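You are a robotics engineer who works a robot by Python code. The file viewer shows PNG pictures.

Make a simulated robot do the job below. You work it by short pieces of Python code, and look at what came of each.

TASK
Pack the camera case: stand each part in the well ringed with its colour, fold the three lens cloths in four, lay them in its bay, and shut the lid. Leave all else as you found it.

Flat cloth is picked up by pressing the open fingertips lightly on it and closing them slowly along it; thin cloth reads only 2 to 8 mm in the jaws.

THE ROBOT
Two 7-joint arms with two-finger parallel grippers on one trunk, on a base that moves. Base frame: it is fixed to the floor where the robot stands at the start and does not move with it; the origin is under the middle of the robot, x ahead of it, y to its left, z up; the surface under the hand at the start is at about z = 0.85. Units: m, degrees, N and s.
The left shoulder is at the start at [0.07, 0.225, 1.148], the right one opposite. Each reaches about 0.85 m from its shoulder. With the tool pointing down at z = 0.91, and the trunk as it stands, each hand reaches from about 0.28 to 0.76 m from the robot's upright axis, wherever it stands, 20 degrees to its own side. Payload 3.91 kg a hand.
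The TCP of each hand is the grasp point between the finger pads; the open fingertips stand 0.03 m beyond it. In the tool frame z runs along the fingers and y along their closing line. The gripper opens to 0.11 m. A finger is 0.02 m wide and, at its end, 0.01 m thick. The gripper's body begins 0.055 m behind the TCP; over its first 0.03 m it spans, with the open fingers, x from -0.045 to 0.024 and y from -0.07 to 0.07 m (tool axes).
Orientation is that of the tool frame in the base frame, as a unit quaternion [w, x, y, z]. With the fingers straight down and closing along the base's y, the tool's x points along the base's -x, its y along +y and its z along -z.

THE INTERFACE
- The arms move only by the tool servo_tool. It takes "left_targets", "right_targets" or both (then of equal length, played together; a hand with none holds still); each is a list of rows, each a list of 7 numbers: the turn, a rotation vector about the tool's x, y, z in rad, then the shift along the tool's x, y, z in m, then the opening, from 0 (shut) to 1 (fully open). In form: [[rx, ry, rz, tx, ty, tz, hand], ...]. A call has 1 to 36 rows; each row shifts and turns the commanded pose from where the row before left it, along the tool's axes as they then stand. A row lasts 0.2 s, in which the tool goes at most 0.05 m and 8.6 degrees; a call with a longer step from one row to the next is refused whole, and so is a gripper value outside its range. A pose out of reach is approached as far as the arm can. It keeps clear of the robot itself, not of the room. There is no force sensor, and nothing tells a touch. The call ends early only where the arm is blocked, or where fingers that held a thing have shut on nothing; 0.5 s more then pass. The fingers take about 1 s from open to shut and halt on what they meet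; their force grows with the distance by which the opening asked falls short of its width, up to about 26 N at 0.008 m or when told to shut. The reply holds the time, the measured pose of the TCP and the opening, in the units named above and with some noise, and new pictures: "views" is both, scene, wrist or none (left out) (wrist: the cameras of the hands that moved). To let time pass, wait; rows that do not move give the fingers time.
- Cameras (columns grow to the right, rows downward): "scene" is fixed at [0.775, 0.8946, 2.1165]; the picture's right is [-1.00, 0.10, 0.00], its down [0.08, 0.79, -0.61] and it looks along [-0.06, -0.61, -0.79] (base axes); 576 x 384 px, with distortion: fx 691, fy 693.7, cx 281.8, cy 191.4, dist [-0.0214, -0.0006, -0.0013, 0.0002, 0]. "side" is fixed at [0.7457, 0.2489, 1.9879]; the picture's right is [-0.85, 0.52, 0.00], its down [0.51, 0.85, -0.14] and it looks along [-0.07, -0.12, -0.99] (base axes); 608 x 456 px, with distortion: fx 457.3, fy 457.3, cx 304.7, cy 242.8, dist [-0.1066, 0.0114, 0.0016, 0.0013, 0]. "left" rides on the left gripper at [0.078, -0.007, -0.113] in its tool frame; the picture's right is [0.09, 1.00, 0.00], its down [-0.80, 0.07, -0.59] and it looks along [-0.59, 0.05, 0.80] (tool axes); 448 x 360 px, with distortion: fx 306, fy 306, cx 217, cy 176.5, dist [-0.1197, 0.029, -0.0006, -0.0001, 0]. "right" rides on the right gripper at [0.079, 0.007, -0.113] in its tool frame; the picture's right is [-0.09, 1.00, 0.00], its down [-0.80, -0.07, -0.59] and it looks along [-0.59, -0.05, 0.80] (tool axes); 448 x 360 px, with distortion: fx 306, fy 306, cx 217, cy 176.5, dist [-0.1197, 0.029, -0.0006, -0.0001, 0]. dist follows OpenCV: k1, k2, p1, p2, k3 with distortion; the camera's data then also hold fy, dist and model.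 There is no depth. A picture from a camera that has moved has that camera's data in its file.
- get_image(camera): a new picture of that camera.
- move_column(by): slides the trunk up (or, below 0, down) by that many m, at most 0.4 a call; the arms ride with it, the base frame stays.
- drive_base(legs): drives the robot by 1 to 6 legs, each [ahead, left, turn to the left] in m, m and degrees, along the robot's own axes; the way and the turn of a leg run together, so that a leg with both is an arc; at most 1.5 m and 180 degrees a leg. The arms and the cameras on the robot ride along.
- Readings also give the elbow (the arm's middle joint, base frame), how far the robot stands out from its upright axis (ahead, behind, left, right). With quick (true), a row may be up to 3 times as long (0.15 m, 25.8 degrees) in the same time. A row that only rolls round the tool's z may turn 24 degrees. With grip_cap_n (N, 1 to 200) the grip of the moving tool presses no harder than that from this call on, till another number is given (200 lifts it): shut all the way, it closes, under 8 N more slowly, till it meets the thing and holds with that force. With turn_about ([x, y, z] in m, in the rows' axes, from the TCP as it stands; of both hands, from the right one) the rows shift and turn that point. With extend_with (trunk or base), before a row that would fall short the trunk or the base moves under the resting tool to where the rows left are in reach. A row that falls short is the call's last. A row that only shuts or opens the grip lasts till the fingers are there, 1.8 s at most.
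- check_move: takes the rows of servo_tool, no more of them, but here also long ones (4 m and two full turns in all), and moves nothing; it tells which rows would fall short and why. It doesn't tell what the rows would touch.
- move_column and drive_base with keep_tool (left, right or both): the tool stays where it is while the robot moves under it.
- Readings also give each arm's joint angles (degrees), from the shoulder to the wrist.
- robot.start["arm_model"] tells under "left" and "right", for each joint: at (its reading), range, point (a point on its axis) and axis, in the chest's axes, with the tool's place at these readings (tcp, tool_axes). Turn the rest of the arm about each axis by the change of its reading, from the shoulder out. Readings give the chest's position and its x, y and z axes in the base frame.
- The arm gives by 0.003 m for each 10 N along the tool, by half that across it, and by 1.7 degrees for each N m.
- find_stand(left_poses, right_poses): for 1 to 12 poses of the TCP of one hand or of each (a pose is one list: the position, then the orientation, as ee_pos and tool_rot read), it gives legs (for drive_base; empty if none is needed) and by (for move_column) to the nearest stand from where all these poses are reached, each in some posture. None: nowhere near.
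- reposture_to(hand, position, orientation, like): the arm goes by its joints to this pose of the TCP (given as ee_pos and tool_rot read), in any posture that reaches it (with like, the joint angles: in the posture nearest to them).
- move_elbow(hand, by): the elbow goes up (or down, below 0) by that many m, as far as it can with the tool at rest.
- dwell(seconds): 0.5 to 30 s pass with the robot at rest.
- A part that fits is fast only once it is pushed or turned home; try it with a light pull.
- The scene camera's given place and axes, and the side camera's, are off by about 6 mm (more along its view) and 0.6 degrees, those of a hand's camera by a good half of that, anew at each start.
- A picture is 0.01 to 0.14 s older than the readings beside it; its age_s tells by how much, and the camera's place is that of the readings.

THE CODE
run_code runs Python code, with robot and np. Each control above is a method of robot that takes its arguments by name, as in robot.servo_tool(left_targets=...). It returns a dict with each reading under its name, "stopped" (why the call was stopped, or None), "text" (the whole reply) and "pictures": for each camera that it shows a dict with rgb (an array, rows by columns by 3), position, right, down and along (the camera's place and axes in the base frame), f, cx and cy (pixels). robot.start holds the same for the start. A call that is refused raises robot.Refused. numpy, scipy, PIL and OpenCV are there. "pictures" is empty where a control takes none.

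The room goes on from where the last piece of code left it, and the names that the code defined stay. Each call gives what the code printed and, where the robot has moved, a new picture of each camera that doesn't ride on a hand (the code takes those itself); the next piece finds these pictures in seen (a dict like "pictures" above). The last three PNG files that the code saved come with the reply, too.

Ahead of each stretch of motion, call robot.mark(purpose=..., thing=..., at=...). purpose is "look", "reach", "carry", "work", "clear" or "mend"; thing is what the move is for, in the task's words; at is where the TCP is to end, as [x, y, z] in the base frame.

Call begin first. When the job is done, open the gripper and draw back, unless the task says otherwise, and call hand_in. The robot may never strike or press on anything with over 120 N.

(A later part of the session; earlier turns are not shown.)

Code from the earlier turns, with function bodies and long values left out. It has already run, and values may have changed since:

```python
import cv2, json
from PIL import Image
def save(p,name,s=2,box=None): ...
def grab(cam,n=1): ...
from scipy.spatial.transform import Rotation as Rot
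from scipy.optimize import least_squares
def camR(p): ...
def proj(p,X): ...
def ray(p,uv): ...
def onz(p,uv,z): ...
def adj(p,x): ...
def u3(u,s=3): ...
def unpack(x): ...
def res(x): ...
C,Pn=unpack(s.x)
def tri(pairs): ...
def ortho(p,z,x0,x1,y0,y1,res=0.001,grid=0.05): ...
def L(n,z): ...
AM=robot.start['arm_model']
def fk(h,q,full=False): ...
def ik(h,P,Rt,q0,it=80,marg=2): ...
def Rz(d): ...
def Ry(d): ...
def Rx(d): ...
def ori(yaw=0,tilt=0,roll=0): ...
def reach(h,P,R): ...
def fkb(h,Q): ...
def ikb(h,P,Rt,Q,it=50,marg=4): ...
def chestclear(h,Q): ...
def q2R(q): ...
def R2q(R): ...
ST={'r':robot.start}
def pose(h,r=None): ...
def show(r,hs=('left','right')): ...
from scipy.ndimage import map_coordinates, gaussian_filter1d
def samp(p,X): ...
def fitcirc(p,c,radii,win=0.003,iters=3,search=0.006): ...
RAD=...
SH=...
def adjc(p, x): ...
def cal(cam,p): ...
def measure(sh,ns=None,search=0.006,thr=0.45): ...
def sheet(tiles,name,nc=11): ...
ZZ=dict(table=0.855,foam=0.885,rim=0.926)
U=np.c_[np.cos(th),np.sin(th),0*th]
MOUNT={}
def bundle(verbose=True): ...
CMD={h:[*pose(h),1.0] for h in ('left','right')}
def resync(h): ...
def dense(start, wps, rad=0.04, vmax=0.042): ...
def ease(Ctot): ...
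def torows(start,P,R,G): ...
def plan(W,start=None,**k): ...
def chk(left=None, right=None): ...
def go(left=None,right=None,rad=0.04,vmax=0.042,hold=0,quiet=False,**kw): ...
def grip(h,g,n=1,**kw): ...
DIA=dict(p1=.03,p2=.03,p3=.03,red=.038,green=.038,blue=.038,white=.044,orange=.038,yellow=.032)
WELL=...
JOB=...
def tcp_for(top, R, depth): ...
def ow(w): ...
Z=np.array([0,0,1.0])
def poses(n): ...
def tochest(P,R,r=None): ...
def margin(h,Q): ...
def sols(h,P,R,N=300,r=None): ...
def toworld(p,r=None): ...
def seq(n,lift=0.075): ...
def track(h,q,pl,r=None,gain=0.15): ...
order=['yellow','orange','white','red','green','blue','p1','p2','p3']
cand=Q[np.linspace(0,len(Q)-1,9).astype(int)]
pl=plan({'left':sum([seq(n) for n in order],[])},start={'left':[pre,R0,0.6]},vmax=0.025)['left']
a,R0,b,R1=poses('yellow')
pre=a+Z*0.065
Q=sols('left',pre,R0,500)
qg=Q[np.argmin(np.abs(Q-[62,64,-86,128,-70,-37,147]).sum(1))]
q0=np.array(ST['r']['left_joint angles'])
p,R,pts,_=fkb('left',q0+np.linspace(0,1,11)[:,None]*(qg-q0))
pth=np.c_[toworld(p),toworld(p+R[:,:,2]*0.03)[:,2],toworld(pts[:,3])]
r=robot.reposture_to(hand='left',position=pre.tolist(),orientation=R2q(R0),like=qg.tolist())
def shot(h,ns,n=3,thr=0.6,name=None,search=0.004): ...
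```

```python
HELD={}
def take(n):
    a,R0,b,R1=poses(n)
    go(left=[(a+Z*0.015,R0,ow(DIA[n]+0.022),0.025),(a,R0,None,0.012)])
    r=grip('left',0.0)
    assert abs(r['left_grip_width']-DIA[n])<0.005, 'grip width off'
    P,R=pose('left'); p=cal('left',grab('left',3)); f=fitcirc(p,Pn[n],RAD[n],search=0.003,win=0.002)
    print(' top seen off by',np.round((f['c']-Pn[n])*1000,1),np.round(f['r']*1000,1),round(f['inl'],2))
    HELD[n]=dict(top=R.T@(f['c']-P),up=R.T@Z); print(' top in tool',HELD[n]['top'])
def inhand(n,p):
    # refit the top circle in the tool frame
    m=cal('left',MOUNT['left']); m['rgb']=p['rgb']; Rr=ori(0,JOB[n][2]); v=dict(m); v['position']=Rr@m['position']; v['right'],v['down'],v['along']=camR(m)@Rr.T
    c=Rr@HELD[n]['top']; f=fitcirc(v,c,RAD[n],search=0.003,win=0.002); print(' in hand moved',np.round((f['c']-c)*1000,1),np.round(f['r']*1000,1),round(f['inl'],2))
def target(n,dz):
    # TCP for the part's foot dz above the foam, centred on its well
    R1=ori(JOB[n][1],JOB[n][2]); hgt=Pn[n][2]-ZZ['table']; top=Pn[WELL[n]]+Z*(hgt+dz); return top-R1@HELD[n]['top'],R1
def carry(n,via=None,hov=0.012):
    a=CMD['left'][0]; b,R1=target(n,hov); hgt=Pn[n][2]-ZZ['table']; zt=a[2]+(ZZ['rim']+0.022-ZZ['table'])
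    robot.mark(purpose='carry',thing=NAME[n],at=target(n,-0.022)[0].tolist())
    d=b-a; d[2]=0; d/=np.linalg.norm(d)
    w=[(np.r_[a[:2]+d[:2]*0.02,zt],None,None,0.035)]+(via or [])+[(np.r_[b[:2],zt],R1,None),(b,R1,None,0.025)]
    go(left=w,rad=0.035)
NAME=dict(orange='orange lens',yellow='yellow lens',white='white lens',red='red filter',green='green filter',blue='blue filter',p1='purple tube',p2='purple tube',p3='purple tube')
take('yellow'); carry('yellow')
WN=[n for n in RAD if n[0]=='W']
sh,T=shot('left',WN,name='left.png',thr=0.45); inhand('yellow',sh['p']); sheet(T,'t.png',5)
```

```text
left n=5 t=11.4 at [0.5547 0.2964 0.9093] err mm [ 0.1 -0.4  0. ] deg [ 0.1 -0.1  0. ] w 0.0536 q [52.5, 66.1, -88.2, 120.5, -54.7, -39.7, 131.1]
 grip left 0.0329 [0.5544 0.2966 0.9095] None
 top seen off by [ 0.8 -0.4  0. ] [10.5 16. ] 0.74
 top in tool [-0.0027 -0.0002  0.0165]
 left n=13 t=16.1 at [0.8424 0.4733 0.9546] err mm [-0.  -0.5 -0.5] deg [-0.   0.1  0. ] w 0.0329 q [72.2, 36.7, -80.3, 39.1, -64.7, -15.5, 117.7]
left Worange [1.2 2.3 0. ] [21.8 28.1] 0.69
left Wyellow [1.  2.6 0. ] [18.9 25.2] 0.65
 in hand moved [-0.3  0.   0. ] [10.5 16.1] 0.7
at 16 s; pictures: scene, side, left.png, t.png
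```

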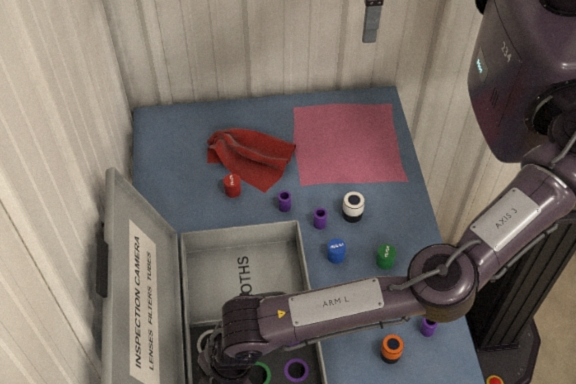

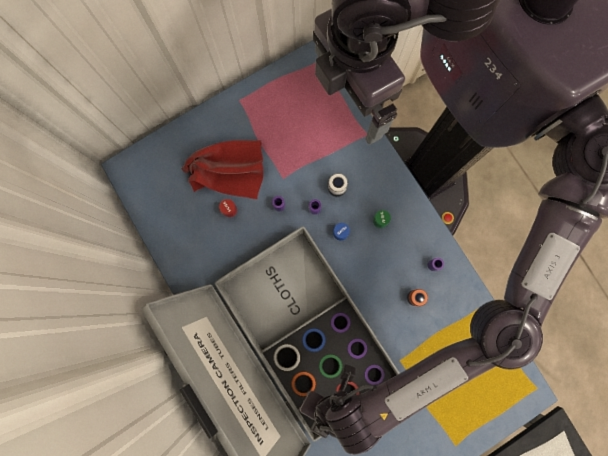

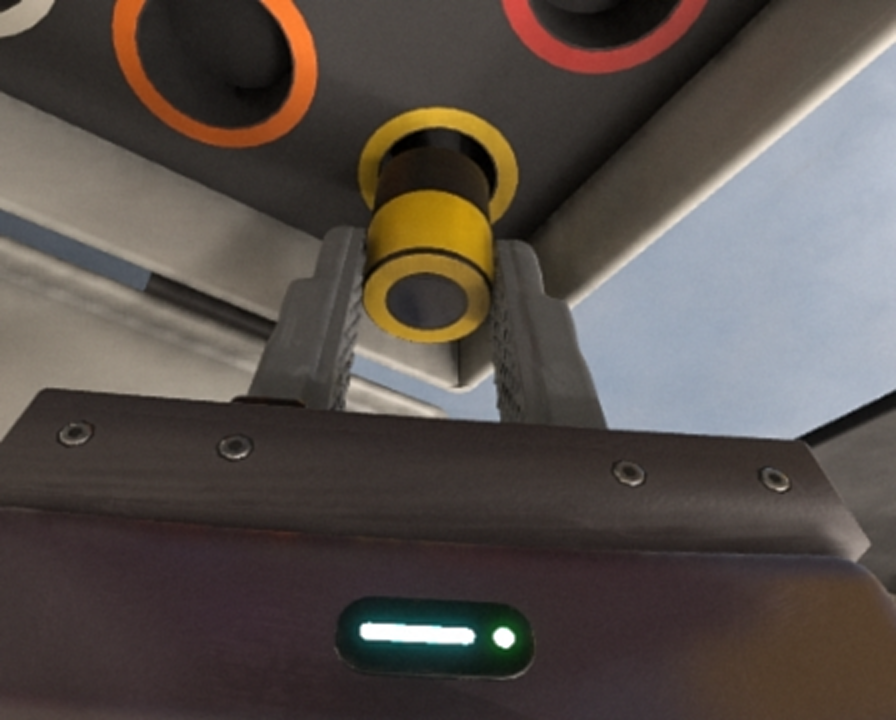

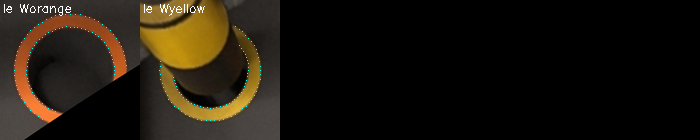

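```python
bundle()
def rel(n,sh):
    p=cal('left',sh['p']); Pt,Rt=pose('left')
    # tool pose as the picture's camera has it
    Rc=camR(sh['p']); Rt=Rc.T@camR(MOUNT['left']); Pt=sh['p']['position']-Rt@MOUNT['left']['position']
    hgt=Pn[n][2]-ZZ['table']; top=Pt+Rt@HELD[n]['top']; foot=top-Rt@HELD[n]['up']*hgt
    w=onz(p,sh['m'][WELL[n]]['uv'],ZZ['foam'])[0]; print(' foot',foot,'well seen',w,'model',Pn[WELL[n]],'up',Rt@HELD[n]['up']); return w-foot,foot,top,w
d,foot,top,w=rel('yellow',sh); print(d*1000)
def overlay(n,sh,foot,top,w,name='left.png'):
    p=cal('left',sh['p']); s=5; x0,y0=150,25; im=cv2.resize(p['rgb'][y0:200,x0:290],None,fx=s,fy=s,interpolation=cv2.INTER_CUBIC)
    im=np.clip(im*1.5,0,255).astype(np.uint8)
    for c,r_,col in ((foot,DIA[n]/2,(0,255,0)),(top,DIA[n]/2,(0,255,255)),(w,RAD[WELL[n]][0],(255,0,255))):
        for u in (proj(p,c+U*r_)-[x0,y0]+0.5)*s-0.5: cv2.circle(im,(int(round(u[0])),int(round(u[1]))),1,col,-1)
    Image.fromarray(im).save(name)
overlay('yellow',sh,foot,top,w)
```

```text
cost 28.9 {'table': 0.85, 'foam': 0.8837, 'rim': 0.9221} [0.0014 0.0011 0.0014]
scene [ -0.8926   2.1475 -12.6033] [ 0.8541 -0.1279 -0.2124]
side [-0.9727  2.8027  0.9086] [0.2666 0.2966 0.2739]
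right [ 0.3919 -1.9402  5.6614] [ 0.3896 -0.0867 -0.0721]
left [ 1.759   1.1594 -2.1317] [ 0.1126 -0.0423  0.1663]
 shot 0 scene 0.17 [-0.  0. -0.] [ 0. -0. -0.]
 shot 1 side 0.2 [-0.  0.  0.] [0. 0. 0.]
 shot 2 left 0.13 [-0.   0.2 -0. ] [ 0.05 -0.    0.02]
 shot 3 right 0.13 [0.1 0.1 0.2] [ 0.06 -0.03  0.05]
 shot 4 left 0.04 [ 0.1  0.1 -0.1] [ 0.02 -0.02  0.01]
 shot 5 left 0.12 [ 0.1 -0.1 -0.1] [-0.02 -0.01  0.02]
 shot 6 right 0.15 [-0.1  0.  -0.1] [ 0.03  0.01 -0.06]
 shot 7 left 0.11 [ 0.2 -0.1  0.1] [-0.02 -0.02 -0.01]
 shot 8 left 0.25 [-0.3 -0.5 -0.2] [-0.07  0.05  0.  ]
Wa [0.7013 0.3279 0.8837] [0.8 0.5 1.1]
Wb [0.6991 0.4008 0.8837] [0.8 0.5 1.1]
Wblue [0.7772 0.3303 0.8837] [0.9 0.5 1.1]
Wc [0.6969 0.4738 0.8837] [0.8 0.6 1.1]
Wgreen [0.775  0.4031 0.8837] [0.9 0.6 1.1]
Worange [0.8509 0.4055 0.8837] [1.  0.6 1.1]
Wred [0.7728 0.4761 0.8837] [0.9 0.6 1.1]
Wwhite [0.8531 0.3326 0.8837] [1.  0.6 1.1]
Wyellow [0.8487 0.4785 0.8837] [1.  0.7 1.1]
blue [0.5839 0.141  0.8906] [0.8 0.6 1.1]
cBL [0.8913 0.5204 0.9221] [1.5 1.4 1.4]
cBR [0.9074 0.0984 0.9221] [1.4 1.2 1.4]
cFL [0.6475 0.5145 0.9221] [1.2 0.9 1.4]
cFR [0.6608 0.0892 0.922 ] [1.1 0.9 1.4]
green [0.4813 0.1657 0.8906] [0.7 0.6 1.1]
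orange [0.5108 0.3742 0.9   ] [0.6 0.5 1. ]
p1 [ 0.6797 -0.      0.8913] [1.1 0.8 1.1]
p2 [0.6066 0.0541 0.8913] [1.  0.7 1.1]
p3 [0.4261 0.3305 0.8912] [0.6 0.5 1.1]
red [ 0.7933 -0.0554  0.8906] [1.3 1.  1.1]
white [0.5311 0.0367 0.9061] [0.8 0.6 1.1]
yellow [0.5606 0.2973 0.8941] [0.7 0.5 1. ]
 foot [0.8482 0.477  0.8955] well seen [0.8492 0.4796 0.8837] model [0.8487 0.4785 0.8837] up [ 0.0025 -0.0045  1.    ]
[  0.9675   2.5877 -11.8116]
at 16 s; pictures: left.png
```

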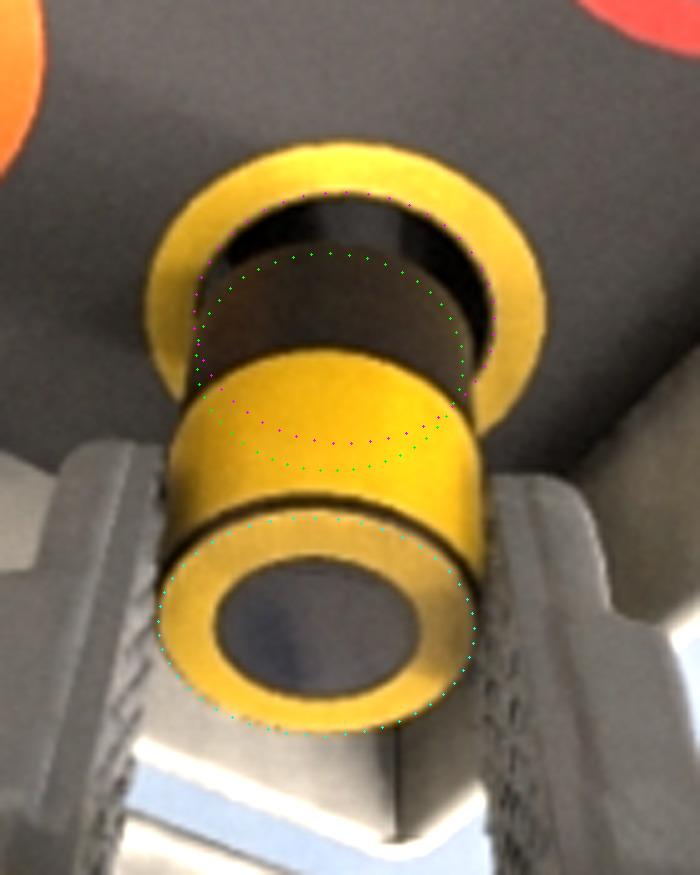

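```python
DIA['yellow']=0.034
def insert(n,d,k=0.9):
    P,R,g=CMD['left']; sft=np.r_[d[:2]*k,0]
    go(left=[(P+sft+Z*(d[2]+0.004),R,None,0.006),(P+sft+Z*(d[2]-0.022),R,None,0.008)],rad=0.002)
    p=grab('left',2); inhand(n,p); return p
p=insert('yellow',d); save(p,'left.png',2)
```

```text
left n=6 t=17.7 at [0.8437 0.476  0.9215] err mm [ 0.4 -0.1  0.2] deg [-0.   0.1  0. ] w 0.0329 q [69.6, 32.9, -80.8, 31.7, -60.4, -13.5, 114.1]
 in hand moved [-0.6  0.1  0. ] [10.5 16.1] 0.82
at 18 s; pictures: scene, side, left.png
```

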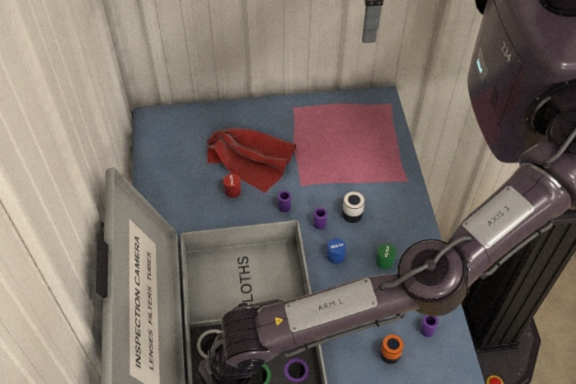

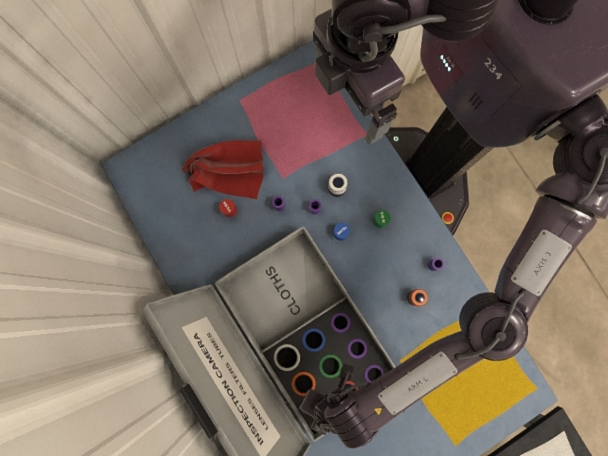

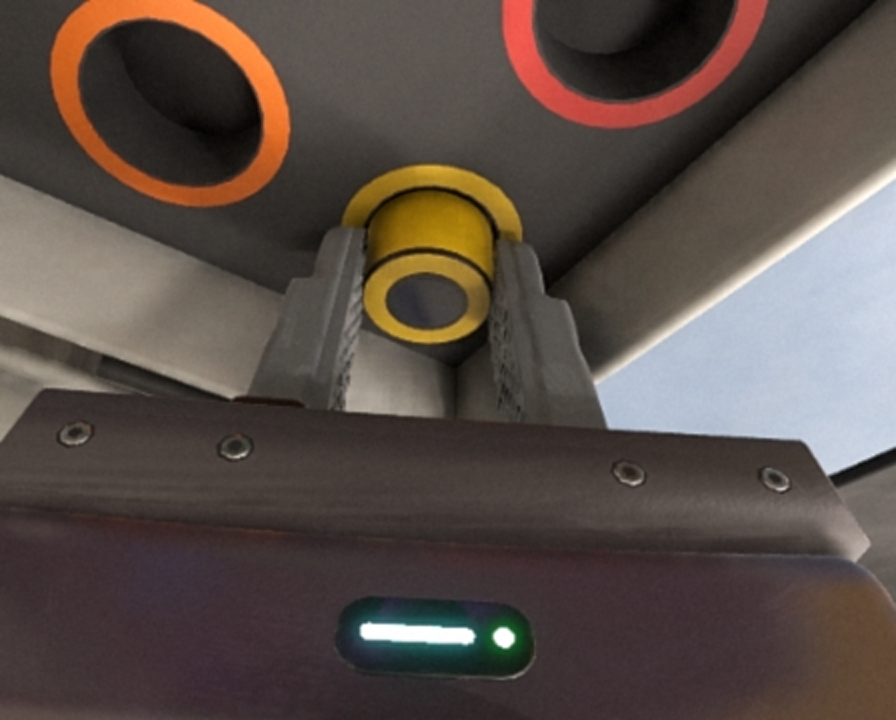

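```python
DIA.update(orange=0.040,white=0.046)
def release(n):
    P=CMD['left'][0]; robot.mark(purpose='clear',thing=NAME[n],at=(P+Z*0.05).tolist())
    grip('left',ow(DIA[n]+0.007))
def fetch(n,via=None,zt=None):
    a,R0,b,R1=poses(n); P,R,g=CMD['left']; zt=zt or 0.975
    robot.mark(purpose='reach',thing=NAME[n],at=a.tolist())
    go(left=[(np.r_[P[:2],zt],R,g,0.03)]+(via or [])+[(np.r_[a[:2],max(zt-0.01,a[2]+0.05)],R0,ow(DIA[n]+0.022)),(a+Z*0.012,R0,None,0.03),(a,R0,None,0.014)],rad=0.03)
    r=grip('left',0.0)
    assert abs(r['left_grip_width']-DIA[n])<0.005, 'grip width off'
    P,R=pose('left'); p=cal('left',grab('left',3)); f=fitcirc(p,Pn[n],RAD[n],search=0.003,win=0.002)
    print(' top seen off by',np.round((f['c']-Pn[n])*1000,1),np.round(f['r']*1000,1),round(f['inl'],2))
    HELD[n]=dict(top=R.T@(f['c']-P),up=R.T@Z); print(' top in tool',HELD[n]['top'])
EMPTY=list(WN); EMPTY.remove('Wyellow')
def look(n):
    sh,T=shot('left',EMPTY,thr=0.4); inhand(n,sh['p']); bundle(False)
    d,foot,top,w=rel(n,sh); print(' d',d*1000); overlay(n,sh,foot,top,w); return d
release('yellow'); fetch('orange'); carry('orange'); d=look('orange')
```

```text
grip left 0.0407 [0.8441 0.4754 0.9205] None
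 left n=13 t=22.1 at [0.5067 0.373  0.9101] err mm [ 1.1 -0.3  0.1] deg [0.1 0.1 0.2] w 0.0619 q [42.9, 83.1, -85.1, 126.4, -43.5, -38.0, 127.6]
 grip left 0.0389 [0.5066 0.373  0.9104] None
 top seen off by [ 0.5 -0.4  0. ] [12.5 19.3] 0.76
 top in tool [-0.0019 -0.      0.0113]
 left n=13 t=27.0 at [0.8465 0.4051 0.9562] err mm [0.3 0.4 0.1] deg [-0.1 -0.1  0.3] w 0.0389 q [70.7, 36.4, -78.1, 48.0, -64.6, -16.1, 105.7]
left Wwhite [0.5 0.1 0. ] [24.8 31.2] 0.97
left Worange [0.5 0.4 0. ] [21.8 28.2] 0.63
 in hand moved [-0.1 -0.1  0. ] [12.5 19.3] 0.69
cost 29.1 {'table': 0.85, 'foam': 0.8838, 'rim': 0.9221} [0.0014 0.001  0.0013]
left [ 1.7386  1.0918 -2.1411] [ 0.1305 -0.0486  0.171 ]
 shot 8 left 0.23 [-0.3 -0.4 -0.2] [-0.06  0.05  0.  ]
 shot 9 left 0.09 [-0.  -0.2 -0. ] [-0.02  0.01 -0.  ]
 foot [0.8512 0.406  0.8959] well seen [0.8513 0.4058 0.8838] model [0.851  0.4056 0.8837] up [0.0001 0.0006 1.    ]
 d [  0.0936  -0.1756 -12.1225]
at 27 s; pictures: scene, side, left.png
```

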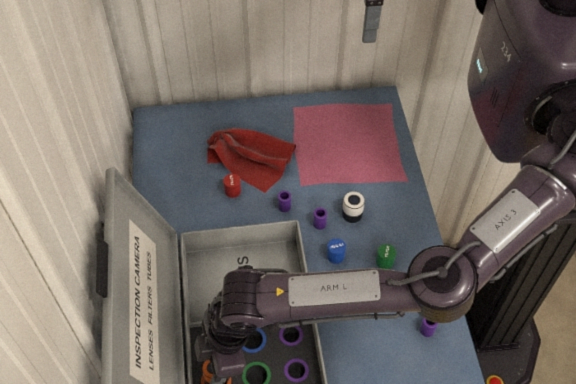

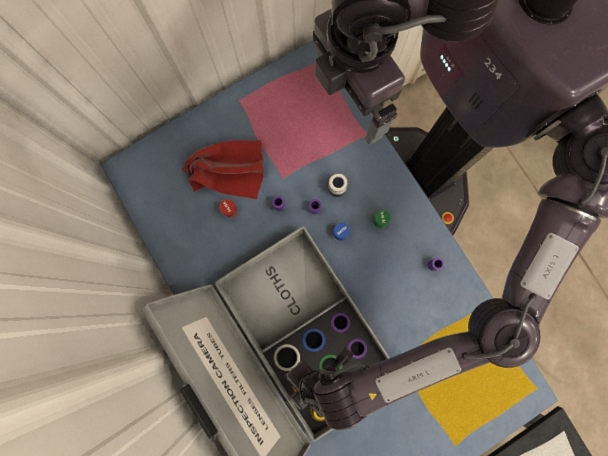

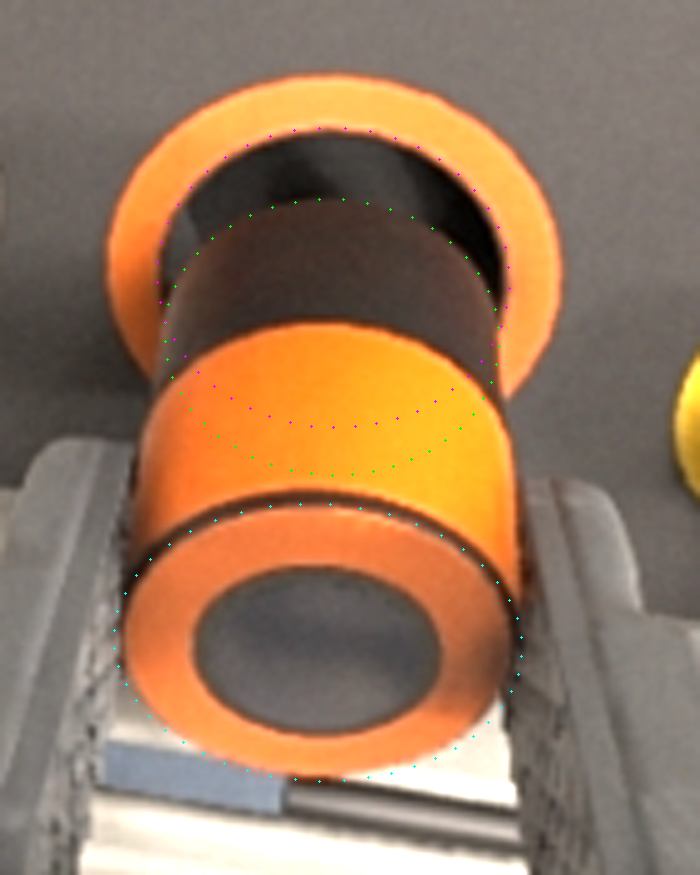

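```python
def put(n,d):
    assert np.hypot(*d[:2])<0.005
    insert(n,d)
    e=pose('left')[0]-CMD['left'][0]; assert e[2]<0.002,'did not go down'
    release(n); EMPTY.remove(WELL[n])
def okseq(n):
    r=chk([(CMD['left'][0]+Z*0.055,None,None)]+seq(n)); assert 'every row' in r['text']
put('orange',d); okseq('white'); fetch('white',zt=0.985); carry('white'); d=look('white')
```

```text
left n=6 t=28.5 at [0.8466 0.404  0.9225] err mm [ 0.3 -0.5  0.5] deg [-0.1 -0.1  0.3] w 0.0389 q [67.9, 33.8, -78.7, 43.3, -60.3, -15.3, 103.1]
 in hand moved [-0.1 -0.1  0. ] [12.4 19.1] 0.69
 grip left 0.0469 [0.8463 0.4046 0.9223] None
check: every row is in reach
 left n=17 t=33.9 at [0.5278 0.0395 0.9133] err mm [0.6 0.1 0.2] deg [ 0.3 -0.  -0.1] w 0.069 q [68.6, 17.7, -104.9, 107.8, -65.0, -38.0, 138.8]
 grip left 0.0451 [0.5276 0.0393 0.9129] None
 top seen off by [ 0.7 -0.6  0. ] [14.2 22. ] 0.76
 top in tool [-0.0034 -0.0001  0.0079]
 left n=16 t=39.9 at [0.8478 0.3335 0.9593] err mm [-0.1  0.7  0.6] deg [-0.2 -0.2  0.1] w 0.0451 q [82.3, 32.1, -103.7, 56.1, -57.6, -2.3, 115.8]
left Wwhite [ 1.1 -0.6  0. ] [25.  31.3] 0.61
 in hand moved [-0.7  0.1  0. ] [14.2 22.1] 0.78
cost 29.9 {'table': 0.8499, 'foam': 0.8838, 'rim': 0.9221} [0.0014 0.001  0.0013]
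left [ 1.7711  1.0308 -2.1666] [ 0.1413 -0.0392  0.1763]
 shot 9 left 0.09 [-0.1 -0.1 -0. ] [-0.01  0.02  0.01]
 shot 10 left 0.33 [ 0.2 -0.3 -0.1] [-0.04 -0.03 -0.01]
 foot [0.8536 0.3333 0.8966] well seen [0.8543 0.332  0.8838] model [0.8534 0.3325 0.8838] up [-0.0071  0.004   1.    ]
 d [  0.7416  -1.2507 -12.7929]
at 40 s; pictures: scene, side, left.png
```

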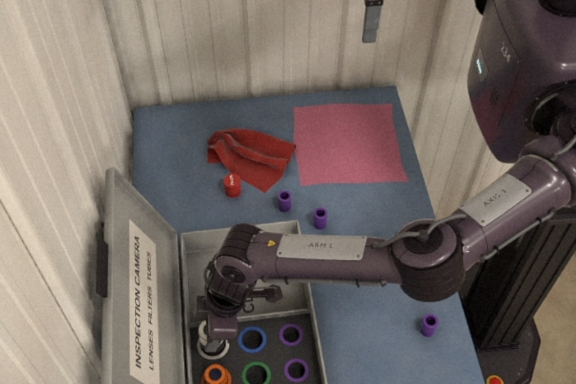

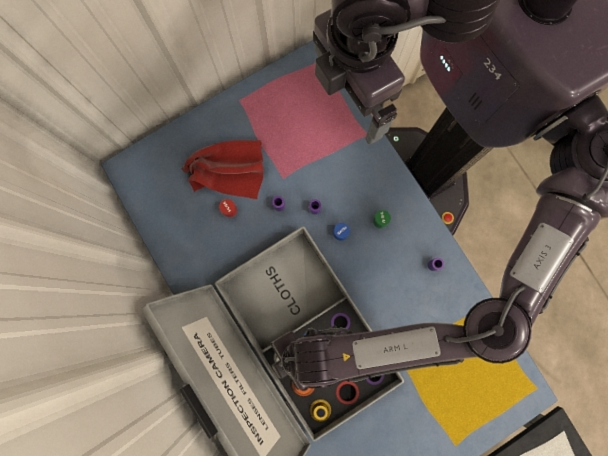

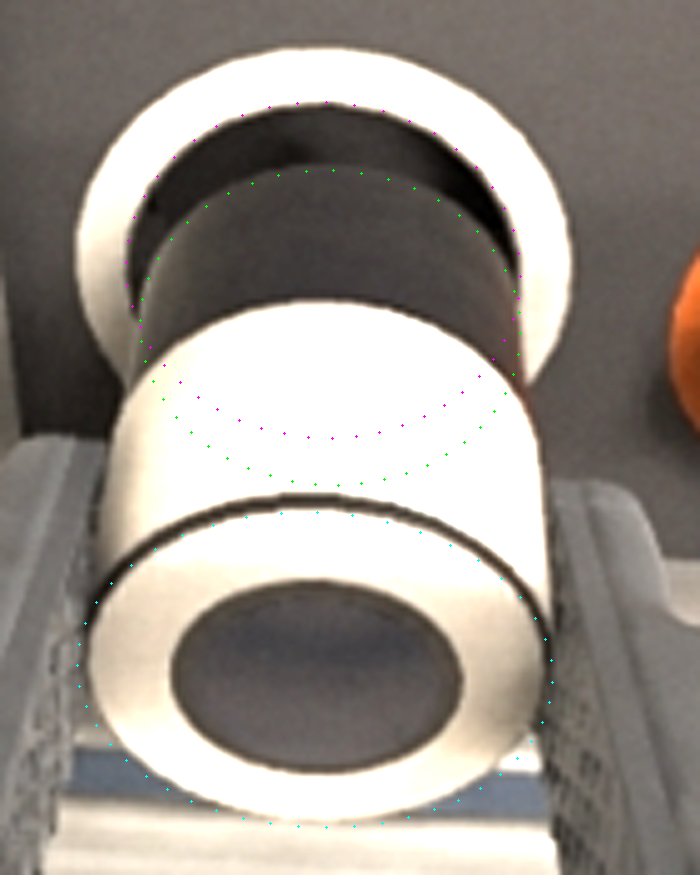

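```python
d[0]+=0.0006
put('white',d); okseq('red'); fetch('red',zt=0.98); carry('red'); d=look('red')
```

```text
left n=6 t=41.4 at [0.8495 0.3322 0.9251] err mm [0.4 0.5 1.2] deg [-0.1 -0.2  0.1] w 0.0451 q [78.4, 29.2, -104.0, 50.6, -54.2, -1.9, 113.9]
 in hand moved [-0.7  0.1  0. ] [14.2 22.1] 0.81
 grip left 0.0529 [0.8495 0.3318 0.924 ] None
check: every row is in reach
 left n=15 t=46.7 at [ 0.7877 -0.0507  0.9067] err mm [ 0.5  1.2 -0.5] deg [ 0.2 -0.   0.4] w 0.0591 q [73.2, -16.5, -108.0, 30.5, -52.7, -3.9, 110.3]
 grip left 0.0366 [ 0.7884 -0.0509  0.9067] None
 top seen off by [ 3.3 -0.3  0. ] [18.6] 0.76
 top in tool [-0.0044 -0.      0.0182]
 left n=18 t=52.9 at [0.7647 0.4706 0.9531] err mm [ 0.2 -0.6  0.6] deg [ 0.1 -0.2  0. ] w 0.0366 q [79.3, 55.9, -100.7, 75.8, -57.5, -15.1, 138.7]
left Wgreen [1.2 0.6 0. ] [20.8 27.2] 0.67
left Wred [1.1 1.  0. ] [20.7 27.2] 0.56
 in hand moved [-0.5 -0.1  0. ] [18.7] 0.67
cost 31.1 {'table': 0.8502, 'foam': 0.8841, 'rim': 0.9223} [0.0014 0.001  0.0013]
left [ 1.7831  0.9643 -2.3594] [ 0.1623 -0.0467  0.1649]
 shot 10 left 0.3 [ 0.3 -0.2 -0.1] [-0.03 -0.03 -0.01]
 shot 11 left 0.2 [-0.1 -0.5 -0.2] [-0.06  0.01 -0.01]
 foot [0.7734 0.4761 0.8967] well seen [0.7738 0.477  0.8841] model [0.773  0.4762 0.8841] up [-0.003  -0.0086  1.    ]
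 d [  0.4728   0.8855 -12.5915]
at 53 s; pictures: scene, side, left.png
```

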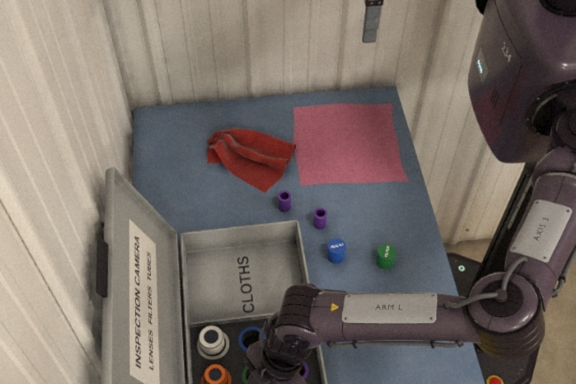

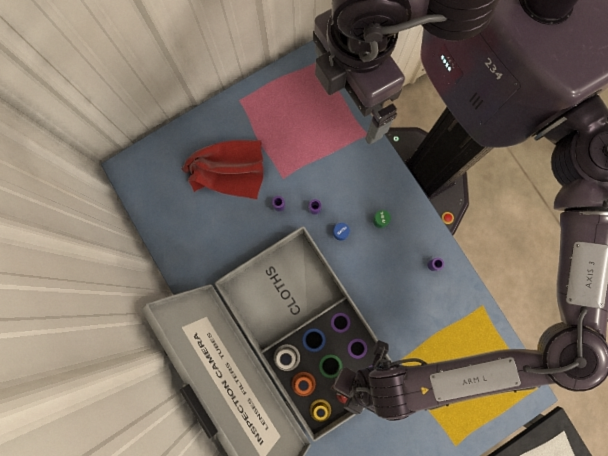

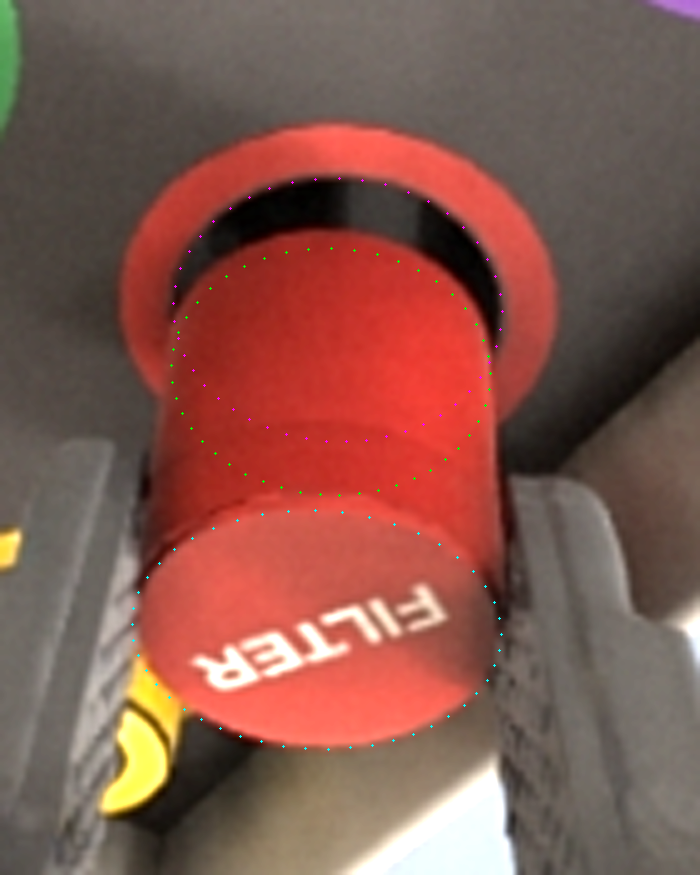

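```python
for n in ['red','blue','green','p1','p2','p3']:
    prs=[(cal(s_['cam'],s_['p']),s_['m'][n]['uv']) for s_ in SH if n in s_.get('m',{})]; print(n,len(prs),tri(prs),Pn[n])
def footfit(n,sh):
    # near arc of the foot's rim, fitted in the plane of the foot
    p=cal('left',sh['p']); d,foot,top,w=rel(n,sh); v=p['position']-foot; a0=np.arctan2(v[1],v[0]); r_=DIA[n]/2
    th=a0+np.radians(np.arange(-60,61,4)); Uu=np.c_[np.cos(th),np.sin(th),0*th]; rs=np.arange(r_-0.005,r_+0.0055,0.0001)
    X=foot+Uu[:,None]*rs[None,:,None]; val,_=samp(p,X); g=np.linalg.norm(gaussian_filter1d(val,3,axis=1,order=1),axis=2)
    # leave out what lies on the ring
    onring=np.linalg.norm(onz(p,proj(p,X.reshape(-1,3)),w[2])-w,axis=1).reshape(g.shape)>sh['m'][WELL[n]]['r'][0]-0.0012
    g[onring]=0; j=g.argmax(1); ok=np.array([g[i,j[i]]>0.3 and j[i]+3<len(rs) and not onring[i,j[i]+3] for i in range(len(j))]); E=X[np.arange(len(j)),j][ok]
    s_=least_squares(lambda x:(np.hypot(E[:,0]-x[0],E[:,1]-x[1])-r_)*1000,foot[:2],loss='cauchy',f_scale=0.3); print(' foot rim off by',(s_.x-foot[:2])*1000,len(E),np.abs(s_.fun).mean().round(2)); return np.r_[s_.x,foot[2]]
ff=footfit('red',SH[-1])
```

```text
red 3 (array([ 0.7934, -0.0554,  0.8906]), [array([0.1, 0.2]), array([ 0.1, -0.2]), array([-0. ,  0.3])]) [ 0.7935 -0.0554  0.8909]
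blue 6 (array([0.5837, 0.1409, 0.8906]), [array([0., 0.]), array([ 0., -0.]), array([-0. ,  0.1]), array([-0.1,  0. ]), array([ 0.1, -0.1]), array([ 0., -0.])]) [0.5841 0.1411 0.8909]
green 5 (array([0.4811, 0.1655, 0.8904]), [array([0.1, 0.1]), array([-0.,  0.]), array([-0.2,  0.1]), array([-0.1,  0. ]), array([ 0. , -0.1])]) [0.4815 0.1658 0.8908]
p1 4 (array([ 0.6797, -0.0002,  0.8908]), [array([0.1, 0.2]), array([ 0. , -0.1]), array([0.1, 0.1]), array([-0.2,  0.1])]) [0.6799 0.     0.8915]
p2 4 (array([0.6065, 0.0539, 0.8908]), [array([0. , 0.1]), array([0.1, 0. ]), array([0. , 0.1]), array([-0.2,  0. ])]) [0.6067 0.0541 0.8915]
p3 5 (array([0.4259, 0.3305, 0.8912]), [array([ 0.3, -0. ]), array([-0.1,  0. ]), array([-0. ,  0.2]), array([-0.1,  0.1]), array([0.2, 0. ])]) [0.4262 0.3306 0.8914]
 foot [0.7734 0.4761 0.8967] well seen [0.7738 0.477  0.8841] model [0.773  0.4762 0.8841] up [-0.003  -0.0086  1.    ]
 foot rim off by [-1.908  -1.4947] 30 0.06
at 53 s; pictures: none, as the robot has not moved
```

```python
def insert2(n,sh):
    d,foot,top,w=rel(n,sh); ff=footfit(n,sh); P,R,g=CMD['left']; Pm,Rm=pose('left')
    up=(top-ff)/np.linalg.norm(top-ff); y=R[:,1]; ang=np.cross(up,Z)@y
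    if abs(ang)<np.radians(1.5): ang=0
    assert abs(ang)<np.radians(8)
    Rn=Rot.from_rotvec(y*ang).as_matrix()@R; ft=R.T@(ff-Pm); e=Pm-P
    aim=0.85*w+0.15*Pn[WELL[n]]; print(' lean',np.degrees(ang).round(1),'shift',(aim-ff)*1000); assert np.hypot(*(aim-ff)[:2])<0.006
    P1=aim+Z*0.004-Rn@ft-e; P2=aim-Z*0.0215-Rn@ft-e
    go(left=[(P1,Rn,None,0.006),(P2,Rn,None,0.008)],rad=0.002)
    e=pose('left')[0]-CMD['left'][0]; p=grab('left',2); save(p,'in.png',2); assert e[2]<0.002,'did not go down'
insert2('red',SH[-1])
```

```text
foot [0.7734 0.4761 0.8967] well seen [0.7738 0.477  0.8841] model [0.773  0.4762 0.8841] up [-0.003  -0.0086  1.    ]
 foot [0.7734 0.4761 0.8967] well seen [0.7738 0.477  0.8841] model [0.773  0.4762 0.8841] up [-0.003  -0.0086  1.    ]
 foot rim off by [-1.908  -1.4947] 30 0.06
 lean -3.0 shift [  2.2505   2.2617 -12.5893]
 left n=6 t=54.4 at [0.7647 0.472  0.919 ] err mm [ 0.5 -0.   1.1] deg [ 0.1  0.2 -0. ] w 0.0366 q [75.0, 54.7, -101.6, 74.2, -50.8, -18.1, 137.6]
at 54 s; pictures: scene, side, in.png
```

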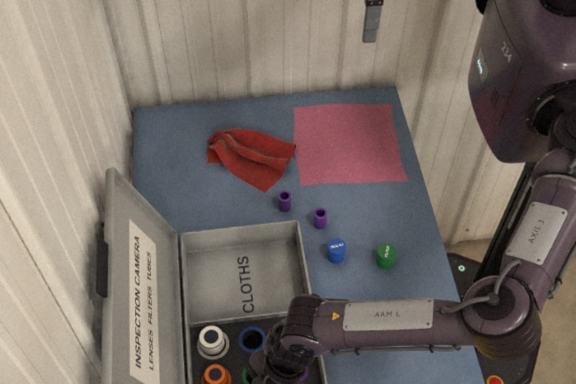

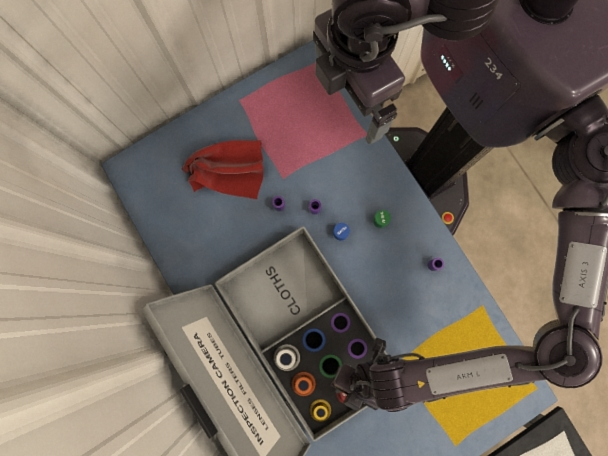

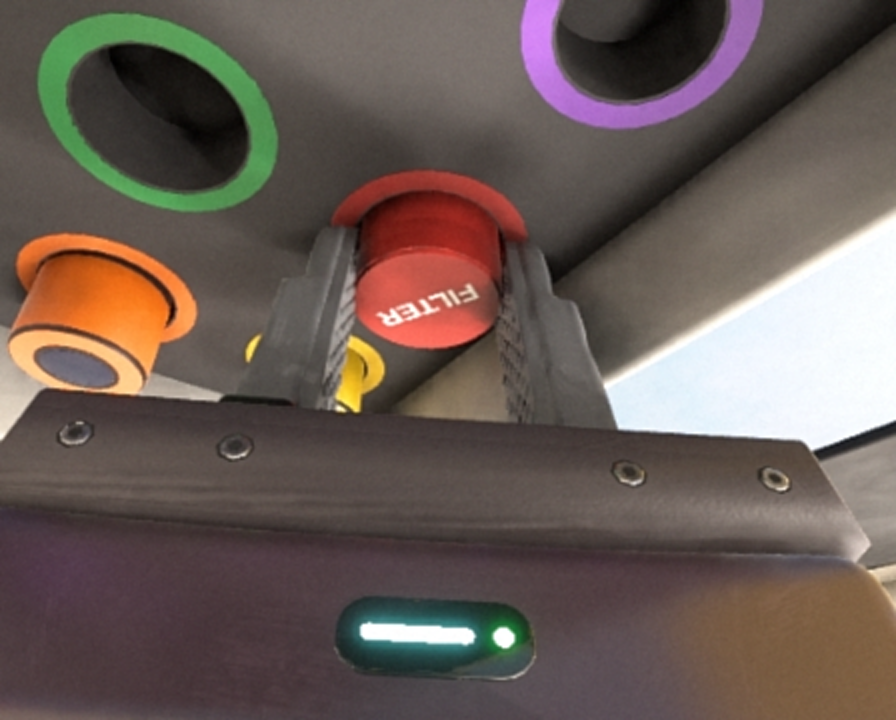

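```python
def done(n): release(n); EMPTY.remove(WELL[n])
done('red'); okseq('green'); fetch('green'); carry('green'); d=look('green'); ff=footfit('green',SH[-1])
```

```text
grip left 0.0444 [0.7649 0.472  0.9183] None
check: every row is in reach
 left n=15 t=59.6 at [0.4796 0.1658 0.9082] err mm [ 0.1 -0.7  0.5] deg [-0.2 -0.1 -0.1] w 0.0596 q [72.0, 36.4, -111.6, 121.9, -66.3, -33.8, 151.6]
 grip left 0.0366 [0.4796 0.1662 0.9077] None
 top seen off by [ 0.7 -0.6  0. ] [18.7] 0.54
 top in tool [-0.0013 -0.0001  0.0171]
 left n=14 t=64.1 at [0.7727 0.4025 0.9531] err mm [ 0.2 -0.4 -0.5] deg [ 0.1 -0.1  0.3] w 0.0366 q [86.3, 42.5, -110.9, 65.5, -63.2, 3.7, 125.7]
left Wc [-0.7  0.   0. ] [16.8 23.1] 0.52
left Wblue [-0.3 -0.2  0. ] [20.7 27. ] 0.99
left Wgreen [-0.4 -0.1  0. ] [20.6 27.1] 0.57
 in hand moved [-0.4 -0.1  0. ] [18.7] 0.49
cost 31.5 {'table': 0.8505, 'foam': 0.8844, 'rim': 0.9226} [0.0013 0.0009 0.0013]
left [ 1.8252  0.9753 -2.4005] [ 0.1656 -0.0308  0.1615]
 shot 11 left 0.19 [-0.  -0.5 -0.2] [-0.07  0.01 -0.01]
 shot 12 left 0.12 [-0.   0.1  0.2] [ 0.02  0.01 -0.02]
 foot [0.7758 0.403  0.8958] well seen [0.7747 0.4031 0.8844] model [0.775  0.4032 0.8844] up [-0.0045 -0.0003  1.    ]
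 d [ -1.0548   0.0984 -11.4295]
 foot [0.7758 0.403  0.8958] well seen [0.7747 0.4031 0.8844] model [0.775  0.4032 0.8844] up [-0.0045 -0.0003  1.    ]
 foot rim off by [-1.7269 -0.0494] 31 0.06
at 64 s; pictures: scene, side, left.png
```

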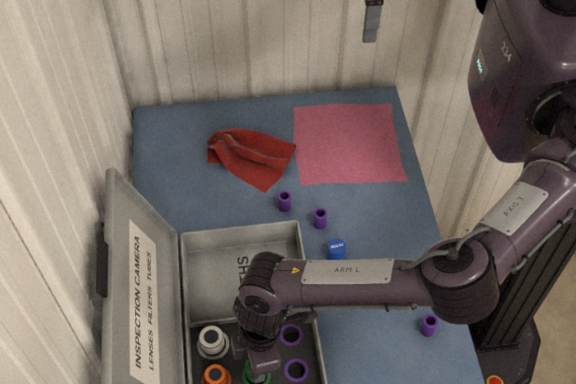

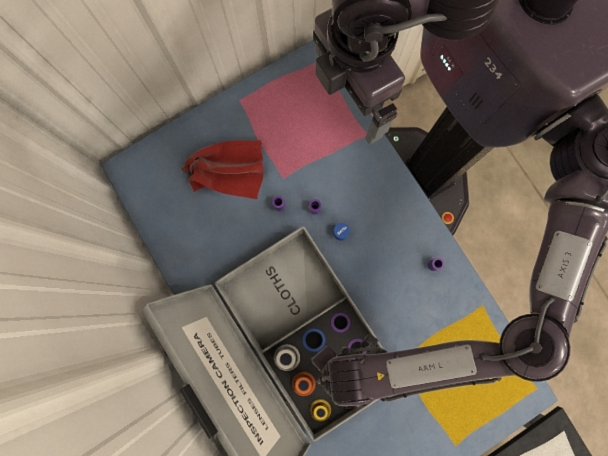

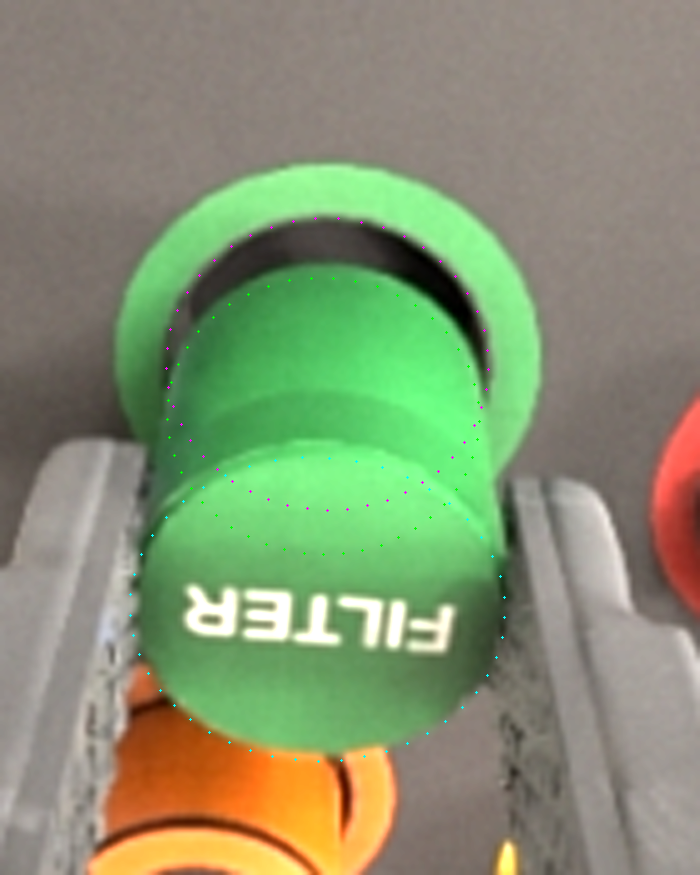

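```python
d[0]+=0.0014; d[2]+=0.0005
put('green',d); okseq('blue'); fetch('blue'); carry('blue'); d=look('blue'); ff=footfit('blue',SH[-1])
```

```text
left n=6 t=66.0 at [0.7726 0.4031 0.9205] err mm [-0.2  0.1 -0.2] deg [ 0.  -0.1  0.3] w 0.0366 q [83.2, 40.2, -113.1, 61.9, -58.7, 4.7, 125.6]
 in hand moved [-0.3  0.   0. ] [18.7] 0.57
 grip left 0.0446 [0.7723 0.4024 0.9211] None
check: every row is in reach
 left n=13 t=70.5 at [0.5808 0.1423 0.9079] err mm [ 0.7 -0.2  0.2] deg [ 0.2 -0.   0.4] w 0.0596 q [79.9, 29.9, -114.5, 108.0, -58.2, -25.7, 144.2]
 grip left 0.0366 [0.5807 0.1421 0.9081] None
 top seen off by [ 0.9 -0.7  0. ] [18.5] 0.61
 top in tool [-0.0015 -0.0002  0.0175]
 left n=12 t=74.9 at [0.7723 0.3293 0.9547] err mm [-0.4 -0.8  0.7] deg [ 0.2 -0.1 -0.2] w 0.0366 q [86.2, 40.3, -109.7, 75.6, -60.1, -4.5, 131.1]
left Wblue [-0.1 -0.6  0. ] [20.6 27.1] 0.57
 in hand moved [-0.4 -0.   0. ] [18.6] 0.61
cost 31.8 {'table': 0.8504, 'foam': 0.8843, 'rim': 0.9225} [0.0013 0.0009 0.0013]
left [ 1.8549  0.9777 -2.407 ] [ 0.1613 -0.0246  0.1602]
 shot 12 left 0.13 [-0.   0.1  0.2] [ 0.02  0.02 -0.02]
 shot 13 left 0.2 [0.2 0.1 0. ] [ 0.01 -0.03 -0.01]
 foot [0.777  0.3298 0.8971] well seen [0.7771 0.3297 0.8843] model [0.7771 0.3302 0.8843] up [-0.0047 -0.0029  1.    ]
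 d [  0.0669  -0.0492 -12.7567]
 foot [0.777  0.3298 0.8971] well seen [0.7771 0.3297 0.8843] model [0.7771 0.3302 0.8843] up [-0.0047 -0.0029  1.    ]
 foot rim off by [-1.4666 -0.0213] 31 0.05
at 75 s; pictures: scene, side, left.png
```

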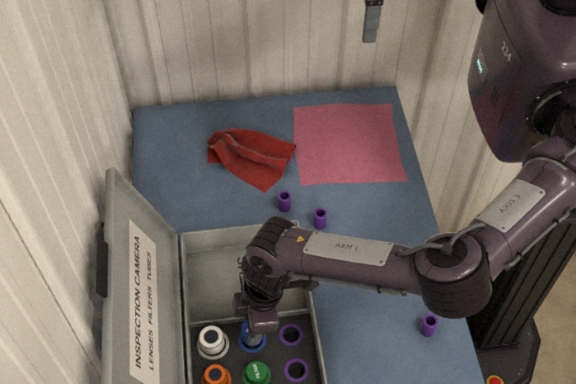

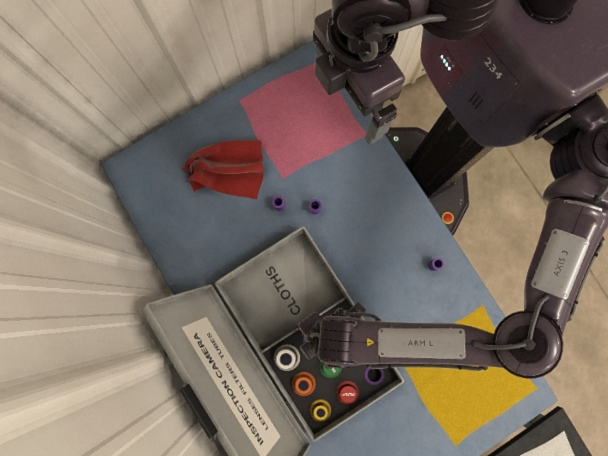

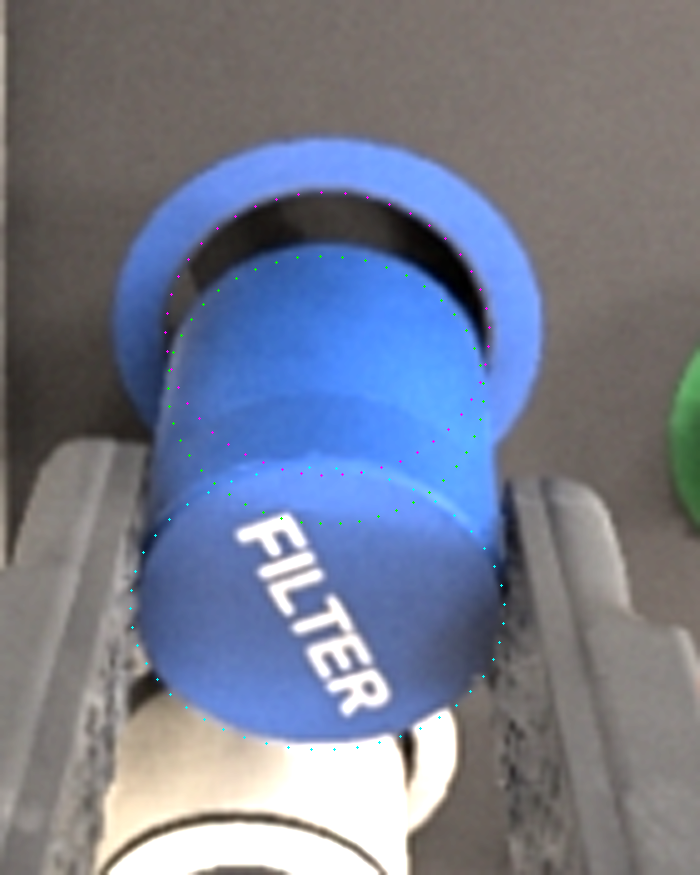

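```python
d[0]+=0.0012; d[2]+=0.0005
put('blue',d); okseq('p1'); fetch('p1'); carry('p1'); d=look('p1'); ff=footfit('p1',SH[-1])
```

```text
left n=6 t=76.5 at [0.7739 0.33   0.9204] err mm [ 0.1 -0.   0.7] deg [ 0.2 -0.1 -0.2] w 0.0366 q [83.1, 37.9, -111.9, 71.5, -55.7, -4.0, 130.1]
 in hand moved [-0.3  0.1  0. ] [18.6] 0.68
 grip left 0.0455 [0.7741 0.329  0.9201] None
check: every row is in reach
 left n=13 t=80.9 at [0.6773 0.0017 0.9079] err mm [ 0.6  0.2 -0.5] deg [ 0.1 -0.   0.1] w 0.0515 q [79.0, -0.2, -110.4, 69.0, -61.5, -9.2, 135.1]
 grip left 0.0288 [0.6777 0.0015 0.9081] None
 top seen off by [ 0.9 -0.   0. ] [ 9.9 14.6] 0.67
 top in tool [-0.0009 -0.0001  0.0167]
 left n=16 t=86.1 at [0.6944 0.4712 0.9544] err mm [ 0.3 -0.8  0.4] deg [0.2 0.1 0.1] w 0.0288 q [87.0, 61.8, -110.5, 85.0, -62.8, -6.6, 148.5]
left Wb [-0.2 -0.1  0. ] [16.5 23. ] 0.58
left Wc [-0.2 -0.1  0. ] [16.5 23.1] 0.6
 in hand moved [-0.4  0.1  0. ] [10.  14.9] 0.69
cost 31.8 {'table': 0.8505, 'foam': 0.8843, 'rim': 0.9226} [0.0013 0.0009 0.0013]
left [ 1.8495  0.9872 -2.3977] [ 0.1598 -0.0233  0.1639]
 shot 13 left 0.2 [0.2 0.  0. ] [ 0.01 -0.03 -0.01]
 shot 14 left 0.05 [-0.   0.1  0. ] [ 0.01 -0.    0.  ]
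 foot [0.6968 0.4735 0.8969] well seen [0.6967 0.4737 0.8843] model [0.6968 0.4738 0.8844] up [ 0.0014 -0.007   1.    ]
 d [ -0.1001   0.1476 -12.5837]
 foot [0.6968 0.4735 0.8969] well seen [0.6967 0.4737 0.8843] model [0.6968 0.4738 0.8844] up [ 0.0014 -0.007   1.    ]
 foot rim off by [-0.9818 -0.911 ] 31 0.13
at 86 s; pictures: scene, side, left.png
```

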